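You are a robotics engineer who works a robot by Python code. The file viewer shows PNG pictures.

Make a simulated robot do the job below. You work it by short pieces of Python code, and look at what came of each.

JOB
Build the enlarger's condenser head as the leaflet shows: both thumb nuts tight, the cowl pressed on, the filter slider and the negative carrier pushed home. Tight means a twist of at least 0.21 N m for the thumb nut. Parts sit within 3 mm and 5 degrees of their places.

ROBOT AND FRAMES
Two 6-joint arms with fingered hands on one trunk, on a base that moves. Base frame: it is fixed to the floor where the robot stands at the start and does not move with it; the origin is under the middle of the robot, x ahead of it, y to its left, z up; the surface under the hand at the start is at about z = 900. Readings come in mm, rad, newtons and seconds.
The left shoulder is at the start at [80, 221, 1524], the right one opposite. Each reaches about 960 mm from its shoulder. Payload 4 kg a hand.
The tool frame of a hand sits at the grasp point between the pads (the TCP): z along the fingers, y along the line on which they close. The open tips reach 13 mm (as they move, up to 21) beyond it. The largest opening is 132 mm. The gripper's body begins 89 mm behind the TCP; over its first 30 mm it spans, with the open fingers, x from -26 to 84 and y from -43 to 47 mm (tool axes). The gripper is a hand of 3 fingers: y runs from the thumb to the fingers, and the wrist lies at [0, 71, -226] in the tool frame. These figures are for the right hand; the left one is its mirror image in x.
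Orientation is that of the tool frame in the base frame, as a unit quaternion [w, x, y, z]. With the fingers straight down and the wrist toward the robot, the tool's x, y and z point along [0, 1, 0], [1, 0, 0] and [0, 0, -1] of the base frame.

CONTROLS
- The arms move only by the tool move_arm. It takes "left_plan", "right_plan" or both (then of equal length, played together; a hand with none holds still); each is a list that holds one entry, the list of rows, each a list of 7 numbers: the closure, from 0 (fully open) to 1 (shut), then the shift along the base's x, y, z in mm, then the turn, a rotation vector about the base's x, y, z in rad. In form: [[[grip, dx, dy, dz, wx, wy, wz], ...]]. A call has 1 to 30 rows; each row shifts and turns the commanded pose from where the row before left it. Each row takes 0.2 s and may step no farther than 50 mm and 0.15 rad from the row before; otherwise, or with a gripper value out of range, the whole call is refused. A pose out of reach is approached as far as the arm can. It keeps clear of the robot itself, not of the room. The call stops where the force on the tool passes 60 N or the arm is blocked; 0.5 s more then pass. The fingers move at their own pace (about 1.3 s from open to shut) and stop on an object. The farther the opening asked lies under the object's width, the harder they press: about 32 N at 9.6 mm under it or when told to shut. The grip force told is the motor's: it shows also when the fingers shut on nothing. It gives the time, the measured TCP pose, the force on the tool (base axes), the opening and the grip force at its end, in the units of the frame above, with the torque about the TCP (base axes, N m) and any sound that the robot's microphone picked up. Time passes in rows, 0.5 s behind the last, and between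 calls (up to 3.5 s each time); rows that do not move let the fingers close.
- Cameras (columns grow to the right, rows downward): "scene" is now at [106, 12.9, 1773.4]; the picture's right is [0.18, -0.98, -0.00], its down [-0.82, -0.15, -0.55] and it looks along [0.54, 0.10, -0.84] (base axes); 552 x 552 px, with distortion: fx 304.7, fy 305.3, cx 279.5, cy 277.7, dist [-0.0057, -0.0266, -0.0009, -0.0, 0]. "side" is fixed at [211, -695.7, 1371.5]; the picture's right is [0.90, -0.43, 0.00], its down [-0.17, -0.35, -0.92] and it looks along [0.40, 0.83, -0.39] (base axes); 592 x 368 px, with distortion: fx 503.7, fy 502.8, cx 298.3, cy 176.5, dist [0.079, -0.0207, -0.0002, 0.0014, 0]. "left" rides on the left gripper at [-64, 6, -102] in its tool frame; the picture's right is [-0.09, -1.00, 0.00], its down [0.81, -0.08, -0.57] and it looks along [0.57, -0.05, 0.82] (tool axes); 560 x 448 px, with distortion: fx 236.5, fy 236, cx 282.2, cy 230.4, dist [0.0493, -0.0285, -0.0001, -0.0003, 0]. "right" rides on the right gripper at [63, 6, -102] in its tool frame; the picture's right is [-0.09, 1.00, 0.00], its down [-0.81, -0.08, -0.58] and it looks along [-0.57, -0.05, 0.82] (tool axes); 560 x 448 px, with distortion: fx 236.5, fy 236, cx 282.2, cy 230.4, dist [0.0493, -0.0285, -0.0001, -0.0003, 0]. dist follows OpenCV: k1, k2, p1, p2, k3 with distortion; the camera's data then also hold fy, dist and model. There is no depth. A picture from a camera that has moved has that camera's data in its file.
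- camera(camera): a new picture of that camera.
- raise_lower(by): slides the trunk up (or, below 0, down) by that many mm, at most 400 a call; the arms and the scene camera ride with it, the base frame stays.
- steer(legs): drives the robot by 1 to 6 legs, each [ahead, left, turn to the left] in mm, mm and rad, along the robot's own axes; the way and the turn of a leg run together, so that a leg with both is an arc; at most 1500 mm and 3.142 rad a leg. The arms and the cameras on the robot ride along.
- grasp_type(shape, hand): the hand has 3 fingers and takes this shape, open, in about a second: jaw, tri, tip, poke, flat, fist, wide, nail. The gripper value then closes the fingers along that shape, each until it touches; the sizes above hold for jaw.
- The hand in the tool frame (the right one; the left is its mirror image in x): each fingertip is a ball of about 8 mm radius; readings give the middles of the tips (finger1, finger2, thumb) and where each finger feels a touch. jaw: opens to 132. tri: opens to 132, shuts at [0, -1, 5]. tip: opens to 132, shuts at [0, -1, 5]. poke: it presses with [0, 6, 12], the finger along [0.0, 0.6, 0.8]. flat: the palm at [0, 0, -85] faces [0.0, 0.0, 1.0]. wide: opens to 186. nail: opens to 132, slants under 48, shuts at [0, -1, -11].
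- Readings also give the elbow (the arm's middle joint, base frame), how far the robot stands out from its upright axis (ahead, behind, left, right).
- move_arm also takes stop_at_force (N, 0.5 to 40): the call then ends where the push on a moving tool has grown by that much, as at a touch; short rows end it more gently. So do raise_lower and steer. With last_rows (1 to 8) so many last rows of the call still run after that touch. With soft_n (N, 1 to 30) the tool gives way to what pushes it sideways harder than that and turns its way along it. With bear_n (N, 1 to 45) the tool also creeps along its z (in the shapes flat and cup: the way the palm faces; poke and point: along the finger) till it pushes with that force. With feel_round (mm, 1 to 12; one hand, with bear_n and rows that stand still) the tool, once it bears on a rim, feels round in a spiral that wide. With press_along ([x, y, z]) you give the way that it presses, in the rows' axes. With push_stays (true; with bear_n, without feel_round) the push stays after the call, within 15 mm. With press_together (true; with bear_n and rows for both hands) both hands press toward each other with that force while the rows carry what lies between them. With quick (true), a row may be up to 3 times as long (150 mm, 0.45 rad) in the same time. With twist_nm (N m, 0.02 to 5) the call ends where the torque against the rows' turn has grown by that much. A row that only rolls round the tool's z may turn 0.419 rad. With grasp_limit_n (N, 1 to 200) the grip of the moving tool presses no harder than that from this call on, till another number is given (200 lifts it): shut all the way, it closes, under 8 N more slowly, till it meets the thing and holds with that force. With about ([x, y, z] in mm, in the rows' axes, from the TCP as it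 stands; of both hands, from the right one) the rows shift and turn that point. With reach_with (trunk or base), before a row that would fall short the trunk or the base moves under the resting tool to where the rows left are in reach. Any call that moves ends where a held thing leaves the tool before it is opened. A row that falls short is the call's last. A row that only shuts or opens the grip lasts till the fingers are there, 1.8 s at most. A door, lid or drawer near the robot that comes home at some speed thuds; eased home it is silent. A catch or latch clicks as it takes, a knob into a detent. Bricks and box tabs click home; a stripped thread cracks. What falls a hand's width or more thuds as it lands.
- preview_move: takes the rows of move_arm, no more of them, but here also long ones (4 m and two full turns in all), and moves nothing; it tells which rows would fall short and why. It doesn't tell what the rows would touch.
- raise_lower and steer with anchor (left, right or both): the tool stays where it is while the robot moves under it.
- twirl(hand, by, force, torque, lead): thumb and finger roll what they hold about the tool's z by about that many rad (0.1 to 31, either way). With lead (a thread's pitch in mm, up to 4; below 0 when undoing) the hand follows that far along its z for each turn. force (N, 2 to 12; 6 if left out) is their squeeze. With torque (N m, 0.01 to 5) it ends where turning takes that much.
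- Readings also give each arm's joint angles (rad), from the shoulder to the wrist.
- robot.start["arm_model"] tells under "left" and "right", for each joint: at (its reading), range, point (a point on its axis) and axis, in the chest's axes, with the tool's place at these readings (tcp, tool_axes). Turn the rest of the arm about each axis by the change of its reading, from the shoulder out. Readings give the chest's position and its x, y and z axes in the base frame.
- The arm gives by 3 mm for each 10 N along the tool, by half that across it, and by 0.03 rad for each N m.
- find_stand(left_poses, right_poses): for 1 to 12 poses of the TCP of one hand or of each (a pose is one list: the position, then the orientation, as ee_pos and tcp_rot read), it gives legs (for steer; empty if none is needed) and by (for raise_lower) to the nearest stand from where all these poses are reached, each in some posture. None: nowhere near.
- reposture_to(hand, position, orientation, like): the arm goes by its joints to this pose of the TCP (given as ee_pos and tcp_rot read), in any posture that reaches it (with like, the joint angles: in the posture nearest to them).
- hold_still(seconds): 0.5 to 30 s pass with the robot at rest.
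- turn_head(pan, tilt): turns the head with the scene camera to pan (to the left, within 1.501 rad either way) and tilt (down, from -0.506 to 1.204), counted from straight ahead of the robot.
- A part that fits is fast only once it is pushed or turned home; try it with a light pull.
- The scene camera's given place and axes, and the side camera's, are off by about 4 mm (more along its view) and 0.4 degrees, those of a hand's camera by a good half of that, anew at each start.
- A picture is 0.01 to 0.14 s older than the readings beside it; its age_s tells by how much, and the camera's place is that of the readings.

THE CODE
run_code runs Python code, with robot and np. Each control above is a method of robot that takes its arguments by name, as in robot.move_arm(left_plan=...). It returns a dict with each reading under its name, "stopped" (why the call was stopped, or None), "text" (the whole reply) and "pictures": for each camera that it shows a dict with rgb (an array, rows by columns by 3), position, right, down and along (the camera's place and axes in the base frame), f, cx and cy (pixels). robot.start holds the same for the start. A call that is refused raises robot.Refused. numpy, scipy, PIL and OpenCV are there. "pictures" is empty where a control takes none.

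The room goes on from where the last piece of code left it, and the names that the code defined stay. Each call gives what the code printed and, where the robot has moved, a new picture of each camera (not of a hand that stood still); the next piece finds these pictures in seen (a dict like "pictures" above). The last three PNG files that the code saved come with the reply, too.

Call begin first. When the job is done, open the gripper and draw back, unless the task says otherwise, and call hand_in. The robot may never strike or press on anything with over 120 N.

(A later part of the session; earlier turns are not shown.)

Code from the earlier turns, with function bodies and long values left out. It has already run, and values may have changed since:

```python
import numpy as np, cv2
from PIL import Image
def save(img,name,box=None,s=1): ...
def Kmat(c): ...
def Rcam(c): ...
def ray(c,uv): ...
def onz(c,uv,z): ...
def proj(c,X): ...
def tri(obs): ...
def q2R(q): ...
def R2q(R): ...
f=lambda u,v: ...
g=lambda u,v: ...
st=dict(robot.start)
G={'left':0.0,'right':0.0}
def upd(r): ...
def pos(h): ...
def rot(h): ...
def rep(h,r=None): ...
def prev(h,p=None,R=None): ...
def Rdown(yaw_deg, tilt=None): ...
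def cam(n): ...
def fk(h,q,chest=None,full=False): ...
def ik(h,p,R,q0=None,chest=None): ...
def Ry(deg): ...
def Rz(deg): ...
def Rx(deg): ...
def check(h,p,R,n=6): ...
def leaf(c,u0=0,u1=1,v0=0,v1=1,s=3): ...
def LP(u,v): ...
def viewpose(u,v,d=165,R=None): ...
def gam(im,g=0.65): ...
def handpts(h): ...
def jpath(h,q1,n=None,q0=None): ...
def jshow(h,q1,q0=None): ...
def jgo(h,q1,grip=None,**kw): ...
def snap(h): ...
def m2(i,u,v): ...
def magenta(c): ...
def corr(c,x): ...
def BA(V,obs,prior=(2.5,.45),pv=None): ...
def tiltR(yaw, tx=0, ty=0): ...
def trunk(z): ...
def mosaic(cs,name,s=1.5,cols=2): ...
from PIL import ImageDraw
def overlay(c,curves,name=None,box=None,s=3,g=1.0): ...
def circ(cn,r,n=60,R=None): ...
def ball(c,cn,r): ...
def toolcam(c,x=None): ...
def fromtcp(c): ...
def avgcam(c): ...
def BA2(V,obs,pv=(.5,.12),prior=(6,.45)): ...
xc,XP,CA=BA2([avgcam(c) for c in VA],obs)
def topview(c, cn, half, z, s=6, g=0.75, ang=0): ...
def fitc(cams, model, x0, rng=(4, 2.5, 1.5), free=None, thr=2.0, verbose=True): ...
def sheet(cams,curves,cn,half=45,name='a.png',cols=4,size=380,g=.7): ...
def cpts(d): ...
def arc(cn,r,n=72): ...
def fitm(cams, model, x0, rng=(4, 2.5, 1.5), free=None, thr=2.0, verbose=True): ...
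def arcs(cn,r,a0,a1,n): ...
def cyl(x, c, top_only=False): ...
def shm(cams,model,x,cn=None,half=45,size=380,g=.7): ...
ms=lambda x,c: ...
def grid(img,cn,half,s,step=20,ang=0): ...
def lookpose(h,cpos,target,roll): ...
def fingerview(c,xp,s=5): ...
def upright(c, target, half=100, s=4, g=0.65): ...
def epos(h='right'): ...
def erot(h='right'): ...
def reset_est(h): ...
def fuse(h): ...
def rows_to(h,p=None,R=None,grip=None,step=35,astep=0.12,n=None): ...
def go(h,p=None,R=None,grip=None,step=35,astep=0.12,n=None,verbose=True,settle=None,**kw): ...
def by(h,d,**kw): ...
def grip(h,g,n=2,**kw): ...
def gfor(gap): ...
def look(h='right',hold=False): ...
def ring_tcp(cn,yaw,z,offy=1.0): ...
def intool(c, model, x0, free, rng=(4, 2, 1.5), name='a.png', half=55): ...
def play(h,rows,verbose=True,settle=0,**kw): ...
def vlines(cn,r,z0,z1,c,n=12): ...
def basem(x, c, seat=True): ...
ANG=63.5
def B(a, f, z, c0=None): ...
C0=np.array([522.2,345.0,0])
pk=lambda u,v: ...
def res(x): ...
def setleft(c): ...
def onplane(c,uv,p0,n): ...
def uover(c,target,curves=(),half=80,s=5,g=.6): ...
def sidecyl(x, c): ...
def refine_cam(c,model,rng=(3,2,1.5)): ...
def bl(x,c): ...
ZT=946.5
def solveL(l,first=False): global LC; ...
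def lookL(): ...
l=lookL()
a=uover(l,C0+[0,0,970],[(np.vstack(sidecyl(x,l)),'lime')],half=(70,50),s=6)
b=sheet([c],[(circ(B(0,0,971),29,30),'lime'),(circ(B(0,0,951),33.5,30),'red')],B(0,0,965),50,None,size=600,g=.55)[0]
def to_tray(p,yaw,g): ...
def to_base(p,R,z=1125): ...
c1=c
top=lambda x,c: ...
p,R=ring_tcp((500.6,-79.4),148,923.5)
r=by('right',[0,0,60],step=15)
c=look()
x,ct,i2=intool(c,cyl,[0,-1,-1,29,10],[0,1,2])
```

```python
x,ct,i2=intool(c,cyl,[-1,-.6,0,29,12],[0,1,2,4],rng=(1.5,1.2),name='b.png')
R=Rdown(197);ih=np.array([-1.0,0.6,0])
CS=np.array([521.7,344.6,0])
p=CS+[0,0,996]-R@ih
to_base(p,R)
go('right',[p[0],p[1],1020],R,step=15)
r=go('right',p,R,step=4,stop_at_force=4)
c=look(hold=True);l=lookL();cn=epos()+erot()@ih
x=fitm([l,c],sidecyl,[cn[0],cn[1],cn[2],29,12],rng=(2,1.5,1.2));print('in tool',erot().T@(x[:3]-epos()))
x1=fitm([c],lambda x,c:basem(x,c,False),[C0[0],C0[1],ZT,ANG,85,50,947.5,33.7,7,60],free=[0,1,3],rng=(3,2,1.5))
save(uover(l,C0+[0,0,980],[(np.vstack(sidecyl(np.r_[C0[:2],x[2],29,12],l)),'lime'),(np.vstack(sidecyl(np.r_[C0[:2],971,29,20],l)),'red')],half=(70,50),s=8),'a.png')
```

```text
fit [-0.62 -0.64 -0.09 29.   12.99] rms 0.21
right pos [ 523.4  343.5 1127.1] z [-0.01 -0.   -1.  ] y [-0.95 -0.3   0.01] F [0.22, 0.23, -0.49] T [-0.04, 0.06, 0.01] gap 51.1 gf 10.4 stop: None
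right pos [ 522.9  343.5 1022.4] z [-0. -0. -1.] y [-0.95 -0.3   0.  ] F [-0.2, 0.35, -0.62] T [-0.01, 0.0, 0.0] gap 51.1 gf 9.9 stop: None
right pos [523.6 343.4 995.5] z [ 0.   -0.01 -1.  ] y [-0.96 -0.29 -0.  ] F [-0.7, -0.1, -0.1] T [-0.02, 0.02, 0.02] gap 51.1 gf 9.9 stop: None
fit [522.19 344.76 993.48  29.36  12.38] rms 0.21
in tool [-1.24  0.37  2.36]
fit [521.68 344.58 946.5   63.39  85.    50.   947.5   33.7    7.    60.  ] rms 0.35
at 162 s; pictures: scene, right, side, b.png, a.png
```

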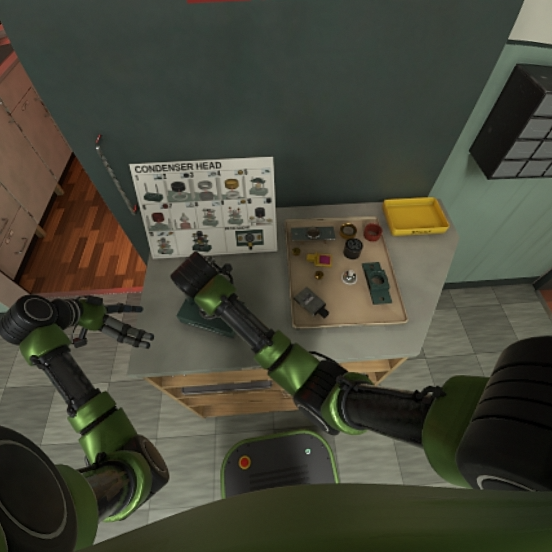

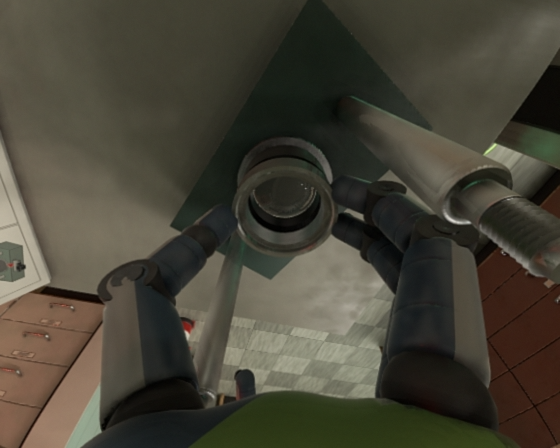

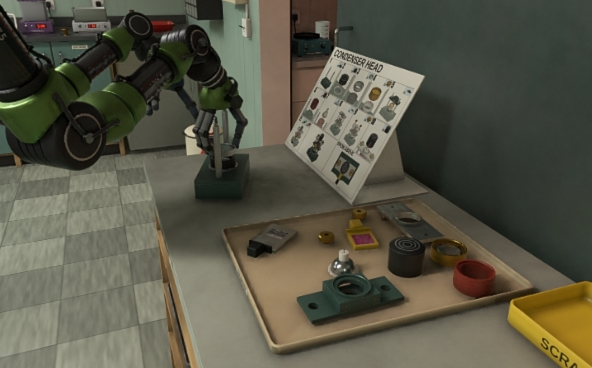

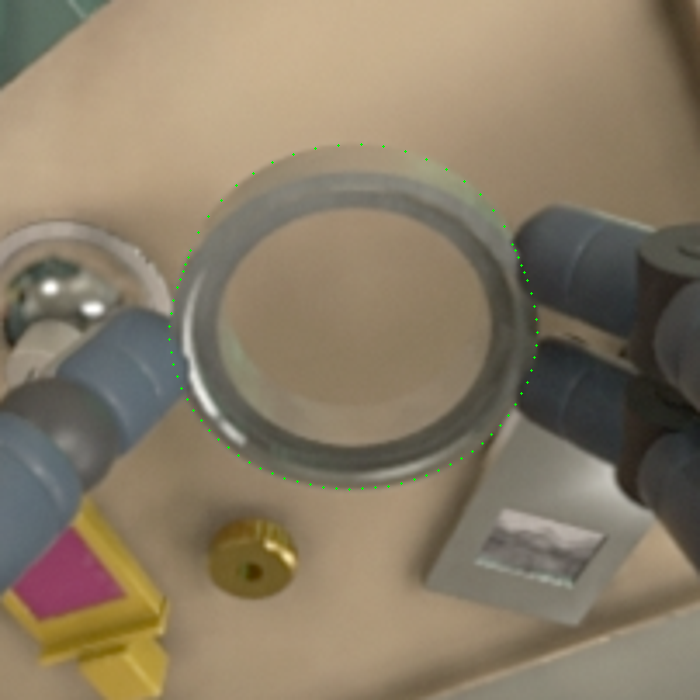

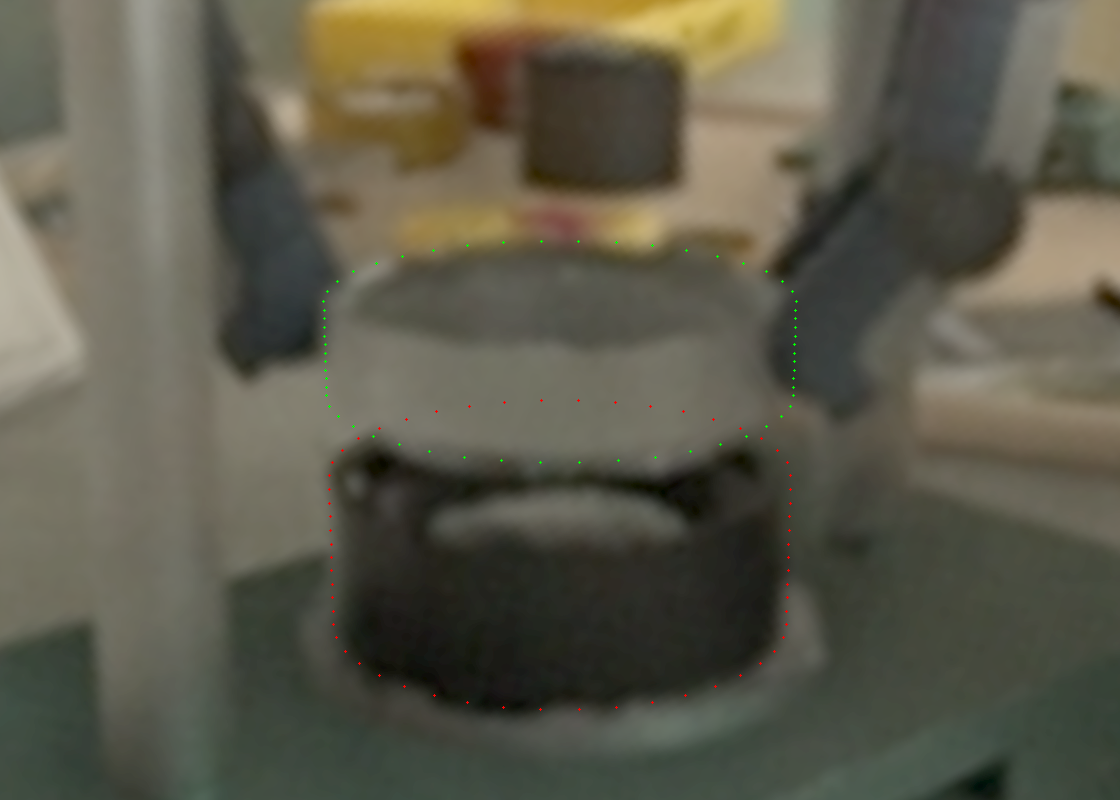

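```python
by('right',[-.4,-.1,0],verbose=False)
r=by('right',[0,0,-17],step=1,stop_at_force=3)
r=play('right',[[G['right'],0,0,0,0,0,0]]*8,bear_n=5)
def stackview(levels,zc,name='a.png',half=(70,50),s=8,l=None):
    l=l or lookL();cols=['red','lime','cyan','yellow']
    im=uover(l,C0+[0,0,zc],[(np.vstack(sidecyl(np.r_[C0[:2],zt,29,h],l)),cols[i%4]) for i,(zt,h) in enumerate(levels)],half=half,s=s)
    if name: save(im,name)
    return im
stackview([(971,20),(983,12)],975);
```

```text
right pos [523.2 342.9 983.8] z [ 0.   -0.01 -1.  ] y [-0.96 -0.29  0.  ] F [1.0, 0.6, 0.7] T [0.05, 0.02, 0.01] gap 51.1 gf 10.2 stop: stopped in row 15 (right hand): the force on the tool changed by as much as was asked; the commanded pose now lies on the row's line, as far along as the tool got
right pos [523.  343.2 983.4] z [ 0.   -0.01 -1.  ] y [-0.96 -0.29 -0.  ] F [-0.12, -0.55, 4.0] T [0.02, 0.03, -0.04] gap 51.1 gf 10.5 stop: None
at 168 s; pictures: scene, right, side, a.png
```

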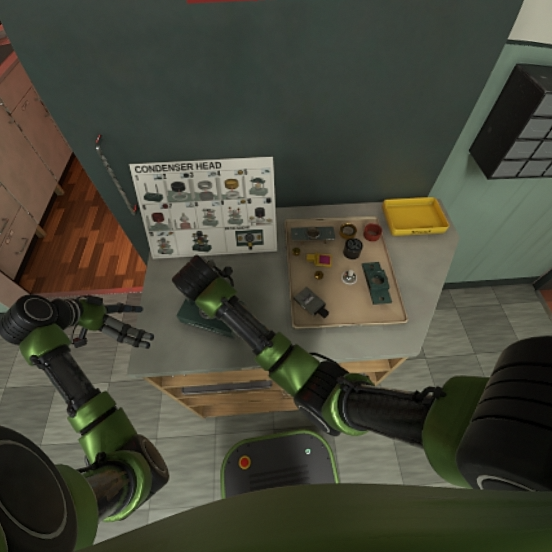

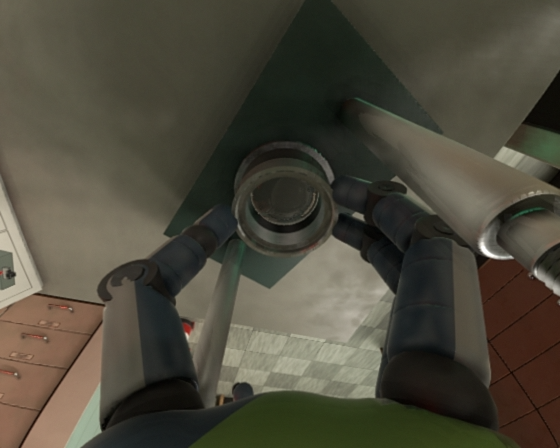

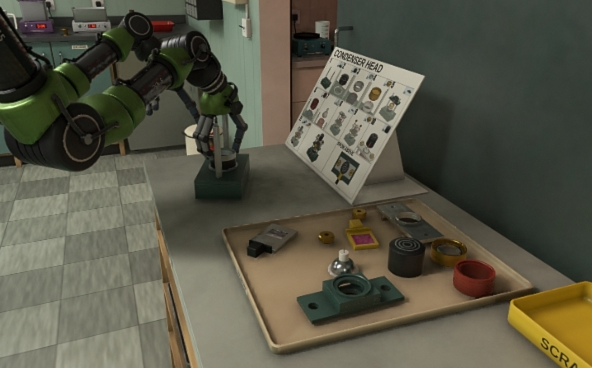

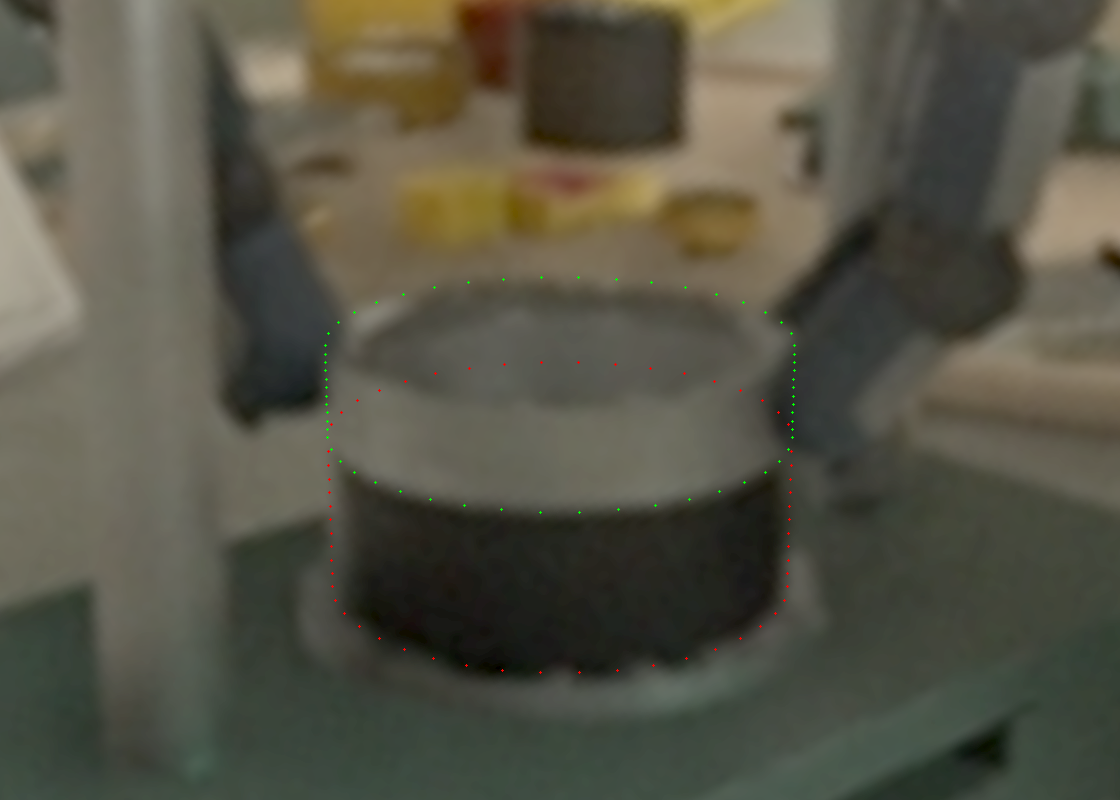

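```python
def release_up(gap=70,z=1125):
    grip('right',gfor(gap),n=3,verbose=False)
    r=by('right',[0,0,30],step=5,stop_at_force=5)
    if r['stopped']: raise Exception('touch on the way up')
    go('right',np.r_[epos()[:2],z],step=20,verbose=False,settle=0)
release_up()
to_tray([763,-137,985],128,gfor(67))
c=look()
x=fitm([c],cyl,[763,-137,932.5,29,20],free=[0,1],rng=(3,2,1.5))
def footprint(p,R,gap):
    h=gap/2+8;out=[]
    for t,r_ in(((12,h,4.5),8),((-12,h,4.5),8),((0,-h-1,4.5),8)): out.append(circ(p+R@np.array(t),r_,20))
    return out
p,R=ring_tcp(x[:2],128,932)
save(overlay(c,[(np.vstack(cyl(x,c)),'lime'),(np.vstack(footprint(p,R,67)),'red')],box=(170,80,430,290),s=4,g=.7),'a.png')
```

```text
right pos [ 523.4  342.3 1008.9] z [ 0.   -0.01 -1.  ] y [-0.96 -0.29 -0.  ] F [0.3, 0.1, 0.2] T [0.0, 0.04, 0.0] gap 69.1 gf 0.0 stop: None
right pos [ 763.2 -137.5  983.7] z [ 0.  0. -1.] y [-0.61  0.79  0.  ] F [0.55, -0.31, -0.29] T [-0.02, 0.01, -0.01] gap 67.8 gf 0.0 stop: None
fit [ 762.06 -137.56  932.5    29.     20.  ] rms 0.5
at 180 s; pictures: scene, right, side, a.png
```

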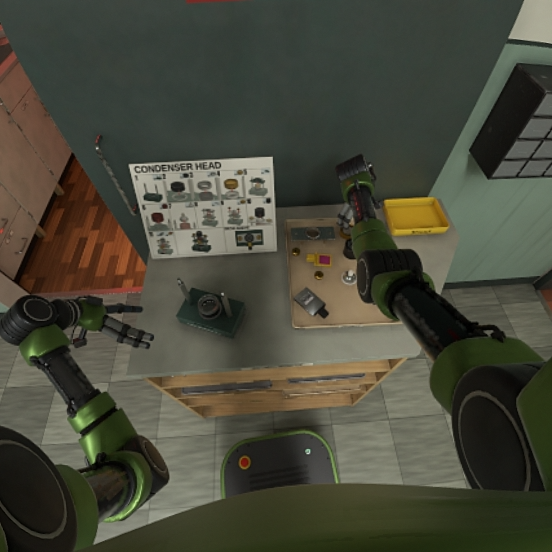

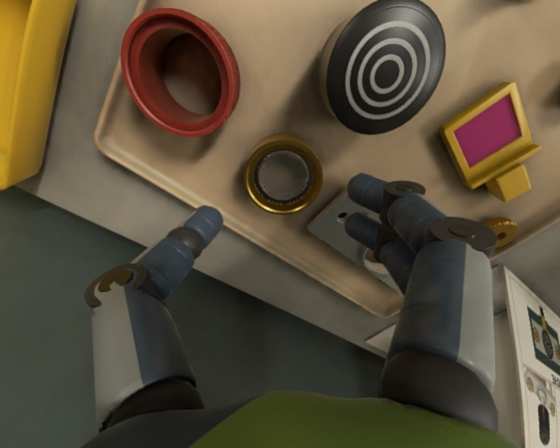

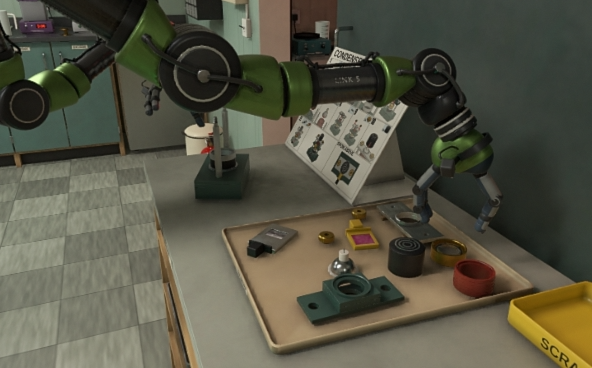

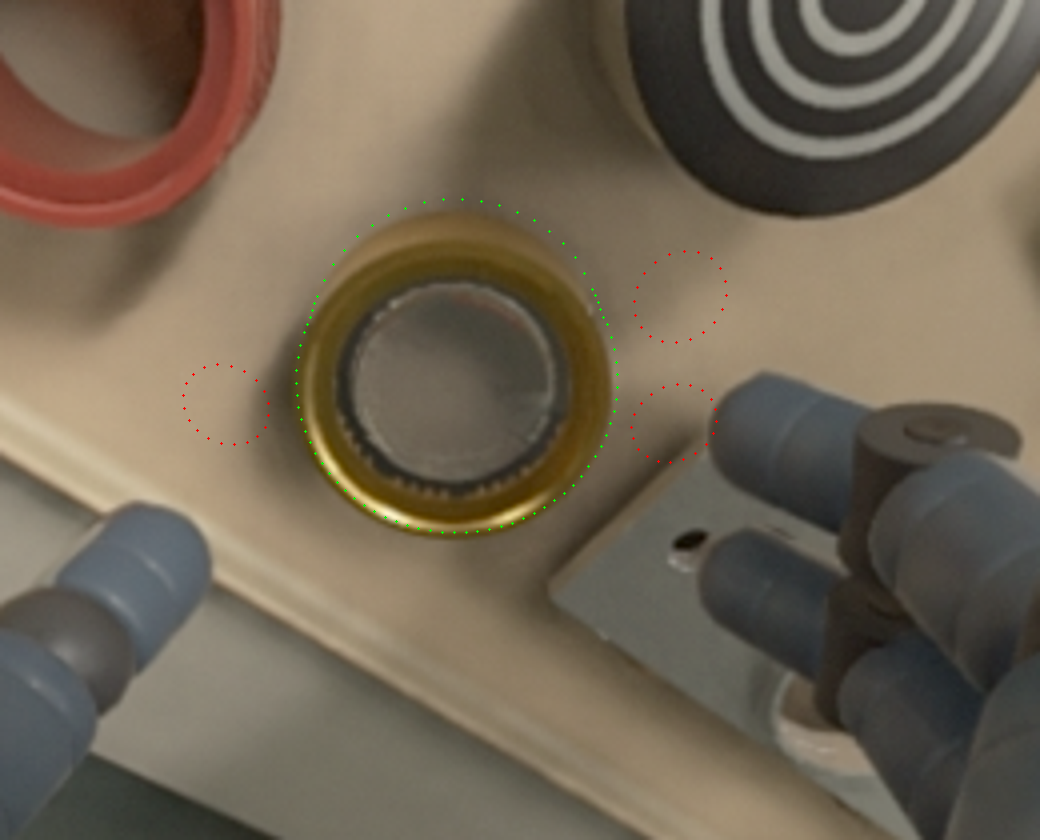

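```python
p,R=ring_tcp((763,-137),130.5,960)
go('right',p,R,grip=gfor(64))
c=look()
x=fitm([c],cyl,[763,-137,932.5,29,20],free=[0,1],rng=(2,1.5,1.2))
p,R=ring_tcp(x[:2],130.5,932.5)
r=go('right',p,R,step=2,stop_at_force=3)
c=look();x,ct,i2=intool(c,cyl,[0,-1,0,29,20],[0,1,2],rng=(2.5,1.5,1.2))
```

```text
right pos [ 764.4 -137.7  959.4] z [ 0.    0.01 -1.  ] y [-0.65  0.76  0.  ] F [0.31, -0.23, -0.22] T [-0.03, -0.01, 0.0] gap 63.7 gf 0.0 stop: None
fit [ 762.71 -137.63  932.5    29.     20.  ] rms 0.38
right pos [ 764.1 -136.4  933.2] z [ 0.    0.01 -1.  ] y [-0.65  0.76  0.  ] F [0.0, -0.6, -0.8] T [-0.01, -0.02, 0.01] gap 63.7 gf 0.1 stop: None
fit [ 0.42 -0.07 -1.24 29.   20.  ] rms 0.18
at 186 s; pictures: scene, right, side, a.png
```

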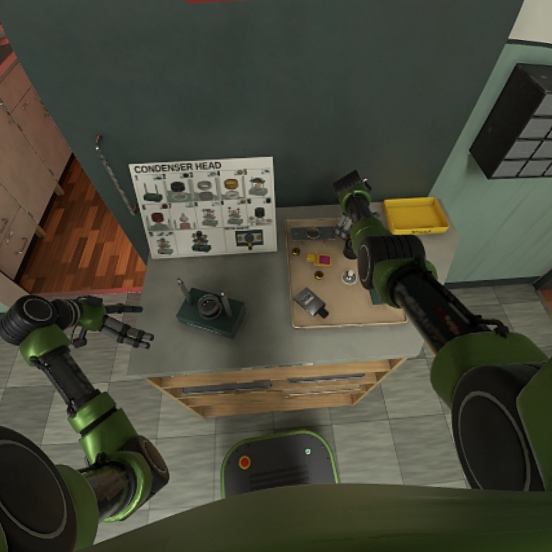

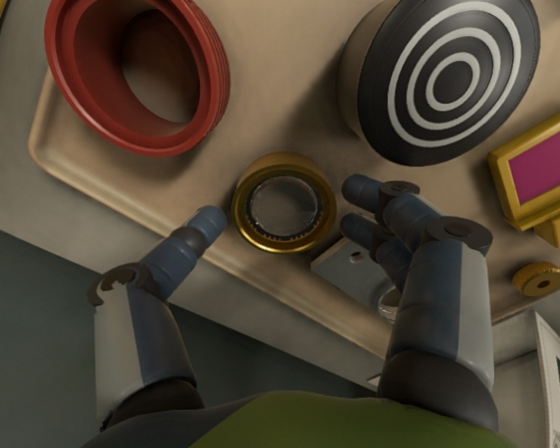

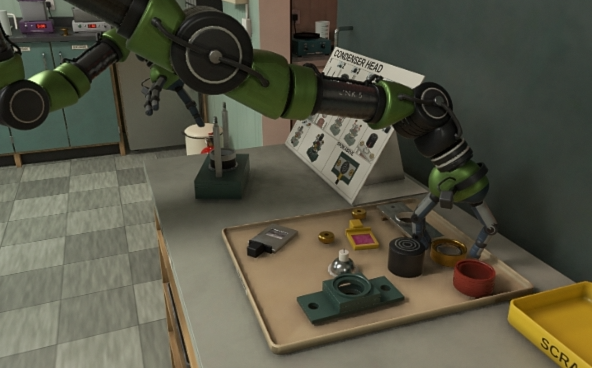

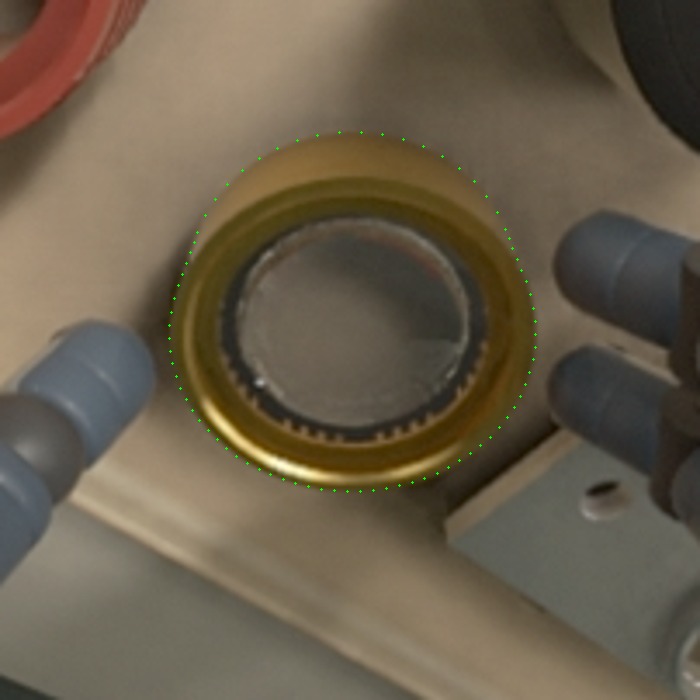

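```python
by('right',[0,0,-1.8],step=1,stop_at_force=3)
r=grip('right',gfor(44),n=3,grasp_limit_n=13);print(st['right_fingertips'],r.get('right_touch'))
by('right',[0,0,10],step=4);r=by('right',[0,0,60],step=15);print(st['right_fingertips'],r.get('right_touch'))
c=look();x,ct,i2=intool(c,cyl,[0,-.5,0,29,20],[0,1,2],rng=(2.5,1.5,1.2),name='b.png')
assert 48<st['right_finger_gap']<56
R=Rdown(197);ih=np.array([x[0]-.5,-x[1],0])
p=CS+[0,0,1016]-R@ih
to_base(p,R)
go('right',[p[0],p[1],1040],R,step=15)
r=go('right',p,R,step=4,stop_at_force=4)
c=look(hold=True);l=lookL();cn=epos()+erot()@ih
x=fitm([l,c],sidecyl,[cn[0],cn[1],cn[2]-1,29,20],rng=(2,1.5,1.2));print('in tool',erot().T@(x[:3]-epos()))
x1=fitm([c],lambda x,c:basem(x,c,False),[C0[0],C0[1],ZT,ANG,85,50,947.5,33.7,7,60],free=[0,1,3],rng=(3,2,1.5))
stackview([(971,20),(983,12),(x[2],20)],990,l=l);
```

```text
right pos [ 763.9 -137.2  930.8] z [ 0.    0.01 -1.  ] y [-0.65  0.76  0.  ] F [-0.2, -0.5, -0.2] T [0.01, 0.01, 0.0] gap 63.7 gf 0.0 stop: None
right pos [ 763.8 -137.2  930.5] z [-0.    0.01 -1.  ] y [-0.65  0.76  0.01] F [0.25, 0.05, 0.22] T [0.01, -0.01, 0.02] gap 51.2 gf 13.4 stop: None
[[11.9, 33.8, 5.0], [-12.4, 34.0, 5.0], [0.3, -34.3, 2.8]] [[8.7, 27.8, 5.4], [-10.3, 27.7, 5.7], [-0.2, -27.8, 4.4]]
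right pos [ 763.9 -136.9  940.9] z [ 0.    0.01 -1.  ] y [-0.65  0.76  0.  ] F [-0.05, 0.17, -1.47] T [-0.01, 0.0, 0.01] gap 51.1 gf 13.4 stop: None
right pos [ 763.9 -137.4 1000.8] z [ 0.    0.01 -1.  ] y [-0.65  0.76  0.  ] F [-0.05, 0.1, -1.89] T [0.02, 0.0, -0.01] gap 51.2 gf 12.7 stop: None
[[11.9, 33.8, 5.0], [-12.1, 33.4, 4.6], [0.0, -33.8, 3.9]] [[9.5, 28.6, 4.8], [-9.7, 27.9, 5.4], [-0.8, -27.9, 3.8]]
fit [-1.71 -0.51 -1.66 29.   20.  ] rms 0.34
right pos [ 523.7  343.1 1122.9] z [-0.  0. -1.] y [-0.96 -0.29 -0.  ] F [-0.17, 0.49, -1.72] T [0.02, 0.01, 0.02] gap 50.5 gf 13.3 stop: None
right pos [ 522.9  343.2 1039.9] z [-0.  0. -1.] y [-0.96 -0.29 -0.  ] F [0.2, 0.37, -1.9] T [0.0, 0.02, 0.0] gap 50.3 gf 12.9 stop: None
right pos [ 520.9  342.9 1015.8] z [-0.  0. -1.] y [-0.96 -0.29 -0.  ] F [-1.0, 0.0, -2.3] T [-0.01, -0.02, 0.01] gap 50.3 gf 12.5 stop: None
fit [ 521.91  344.68 1014.81   29.09   20.61] rms 0.32
in tool [-1.97 -0.28  1.13]
fit [522.46 343.54 946.5   63.21  85.    50.   947.5   33.7    7.    60.  ] rms 0.33
at 203 s; pictures: scene, right, side, b.png, a.png
```

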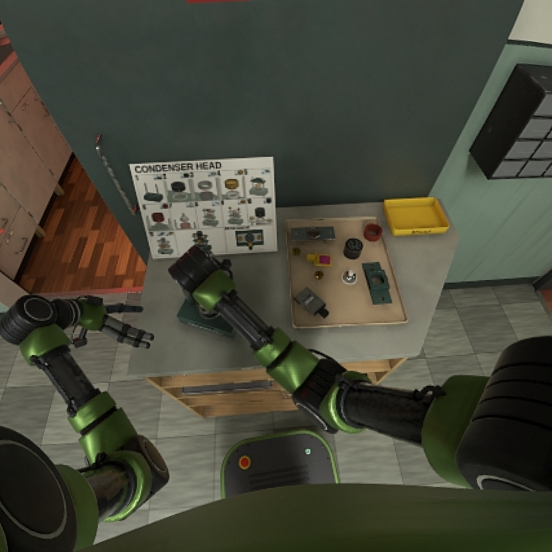

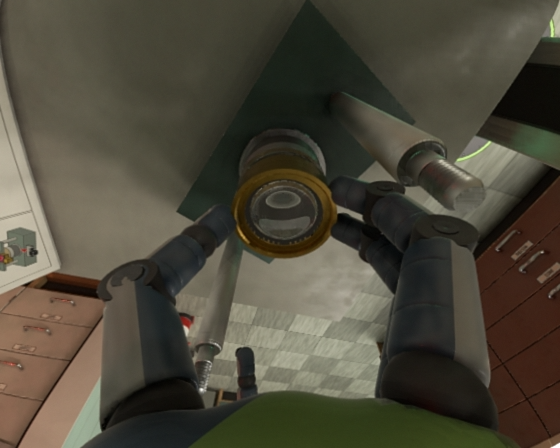

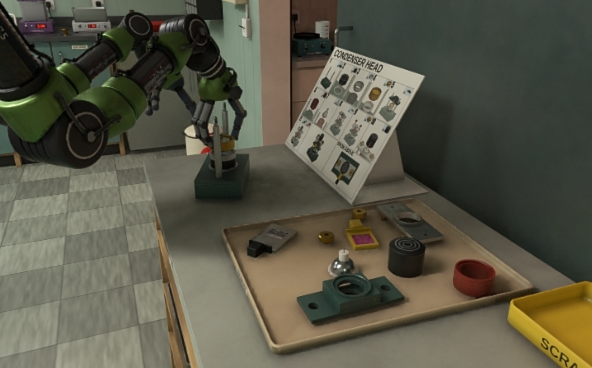

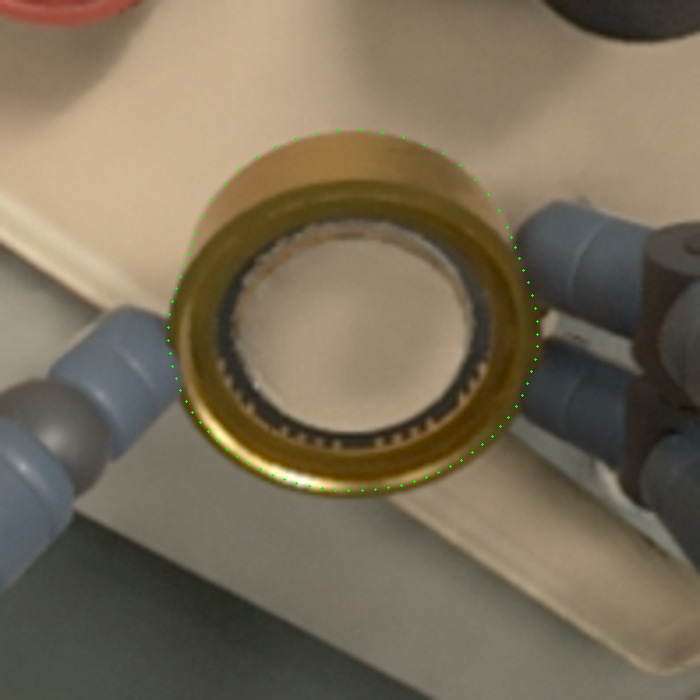

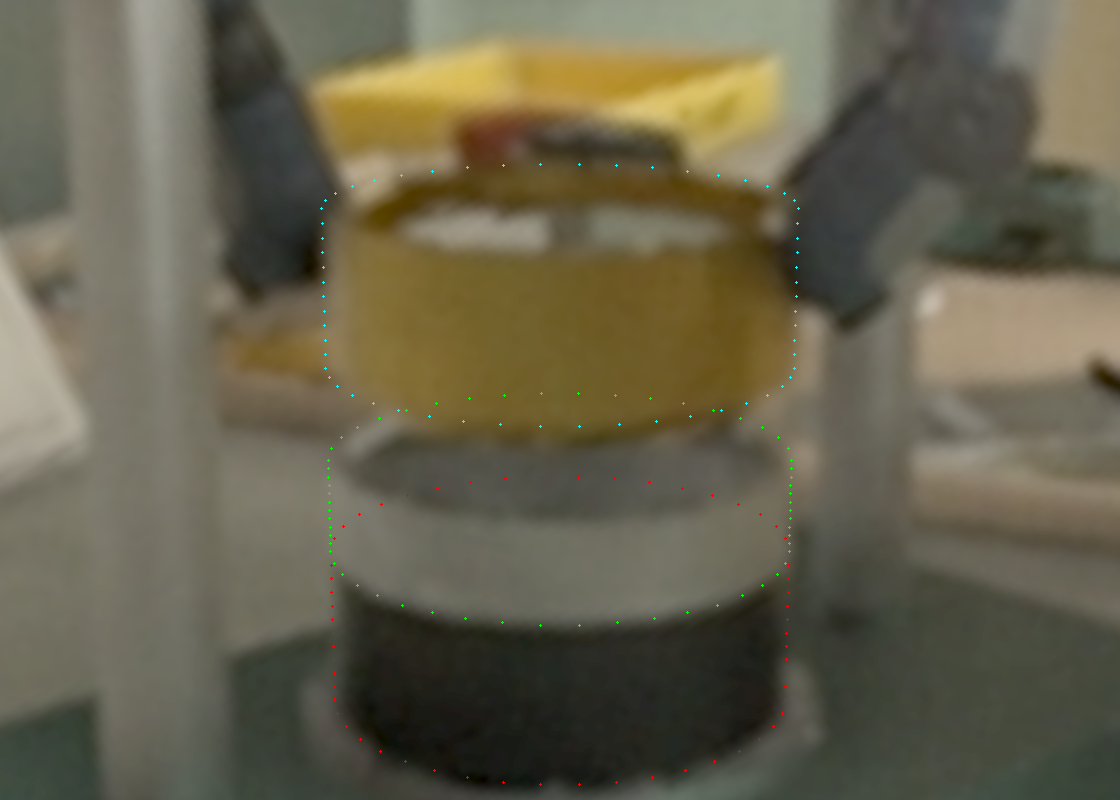

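```python
by('right',[.3,-.6,0],verbose=False)
r=by('right',[0,0,-17],step=1,stop_at_force=3)
r=play('right',[[G['right'],0,0,0,0,0,0]]*8,bear_n=6)
stackview([(971,20),(983,12),(1003,20)],985);
```

```text
right pos [ 523.1  342.  1003.4] z [-0.  0. -1.] y [-0.96 -0.29 -0.  ] F [0.2, 0.5, 0.5] T [-0.04, 0.0, 0.02] gap 50.3 gf 12.7 stop: stopped in row 17 (right hand): the force on the tool changed by as much as was asked; the commanded pose now lies on the row's line, as far along as the tool got
right pos [ 523.3  341.6 1003. ] z [-0.  0. -1.] y [-0.96 -0.29 -0.  ] F [-0.72, 0.52, 3.15] T [0.02, 0.04, 0.04] gap 50.3 gf 13.3 stop: None
at 209 s; pictures: scene, right, side, a.png
```

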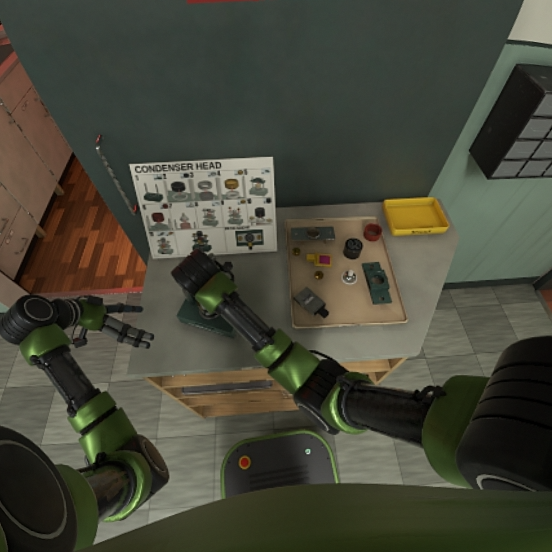

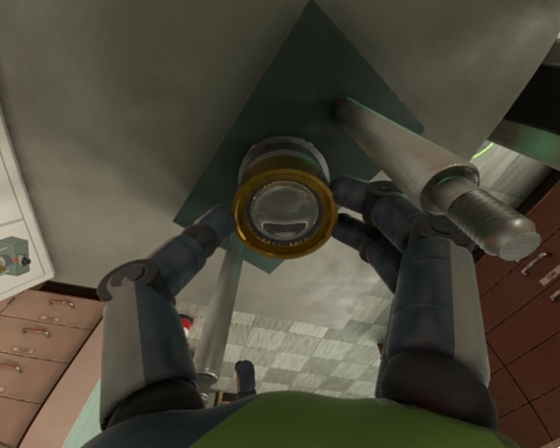

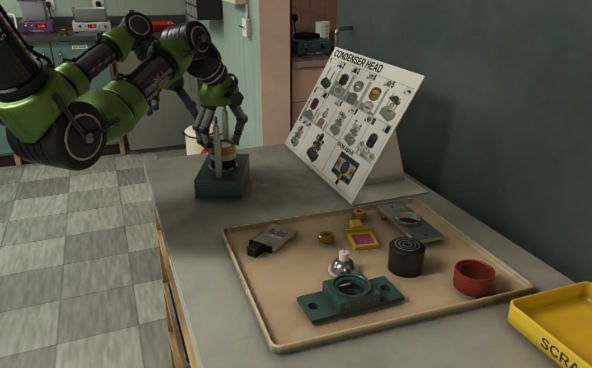

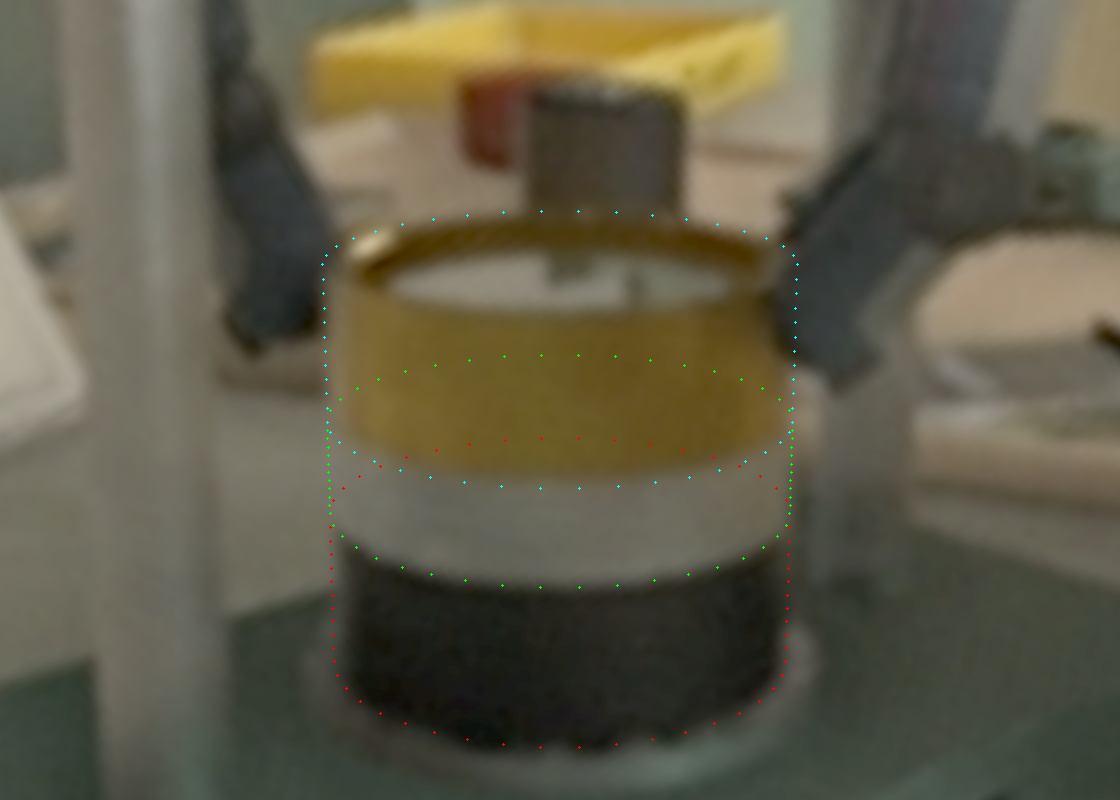

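```python
release_up()
stackview([],985,name='c.png');
to_tray([551,-80,985],165,gfor(80))
c1=look()
go('right',[551,-120,985],tiltR(120,0,0));c2=look()
go('right',[551,-170,985],Rdown(86.3));c3=look()
def fplane(c,p0,eu_,ev_,hu,hv,s=8,g=.6,step=10):
    u,v=np.meshgrid(np.arange(hu[0],hu[1],1/s),np.arange(hv[1],hv[0],-1/s));X=np.array(p0)+u[...,None]*np.array(eu_)+v[...,None]*np.array(ev_)
    uv=proj(c,X.reshape(-1,3)).reshape(u.shape+(2,)).astype(np.float32)
    im=Image.fromarray(gam(cv2.remap(c['rgb'],uv[...,0],uv[...,1],cv2.INTER_CUBIC),g));d=ImageDraw.Draw(im)
    for a in np.arange(np.ceil(hu[0]/step)*step,hu[1],step):
        d.text(((a-hu[0])*s,0),str(int(a)),fill='yellow')
        for b in np.arange(np.ceil(hv[0]/step)*step,hv[1],step):
            U,W=(a-hu[0])*s,(hv[1]-b)*s;d.ellipse([U-1,W-1,U+1,W+1],fill='cyan')
    for b in np.arange(np.ceil(hv[0]/step)*step,hv[1],step): d.text((0,(hv[1]-b)*s),str(int(b)),fill='yellow')
    return np.array(im)
Rb=Rz(-3.7);Cb=np.array([551.2,-170.05,0])
save(np.vstack([fplane(cc,Cb+Rb@[0,29,0],-Rb[:,0],[0,0,1],(-80,80),(900,950)) for cc in (CA[0],CA[7],c2)]),'a.png')
save(np.vstack([fplane(cc,Cb+[0,0,918],-Rb[:,0],-Rb[:,1],(-90,90),(-40,40),s=7) for cc in (c3,CA[1])]),'b.png')
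```

```text
right pos [ 521.7  342.7 1029.9] z [-0.  0. -1.] y [-0.96 -0.29 -0.  ] F [-0.7, -0.2, 0.5] T [0.0, 0.02, 0.01] gap 69.3 gf 0.2 stop: None
right pos [551.9 -79.8 983.3] z [-0.  0. -1.] y [-0.96  0.27  0.  ] F [0.5, -0.27, -0.09] T [-0.01, 0.02, 0.01] gap 79.2 gf 0.1 stop: None
right pos [ 551.4 -122.5  984.9] z [-0. -0. -1.] y [-0.51  0.86  0.  ] F [0.13, -0.15, 0.24] T [-0.02, -0.01, -0.03] gap 79.2 gf 0.0 stop: None
right pos [ 550.5 -170.3  984.5] z [-0.   -0.01 -1.  ] y [ 0.06  1.   -0.01] F [-0.39, 0.14, -0.45] T [-0.01, 0.02, 0.0] gap 79.2 gf 0.1 stop: None
at 224 s; pictures: scene, right, side, c.png, a.png, b.png
```

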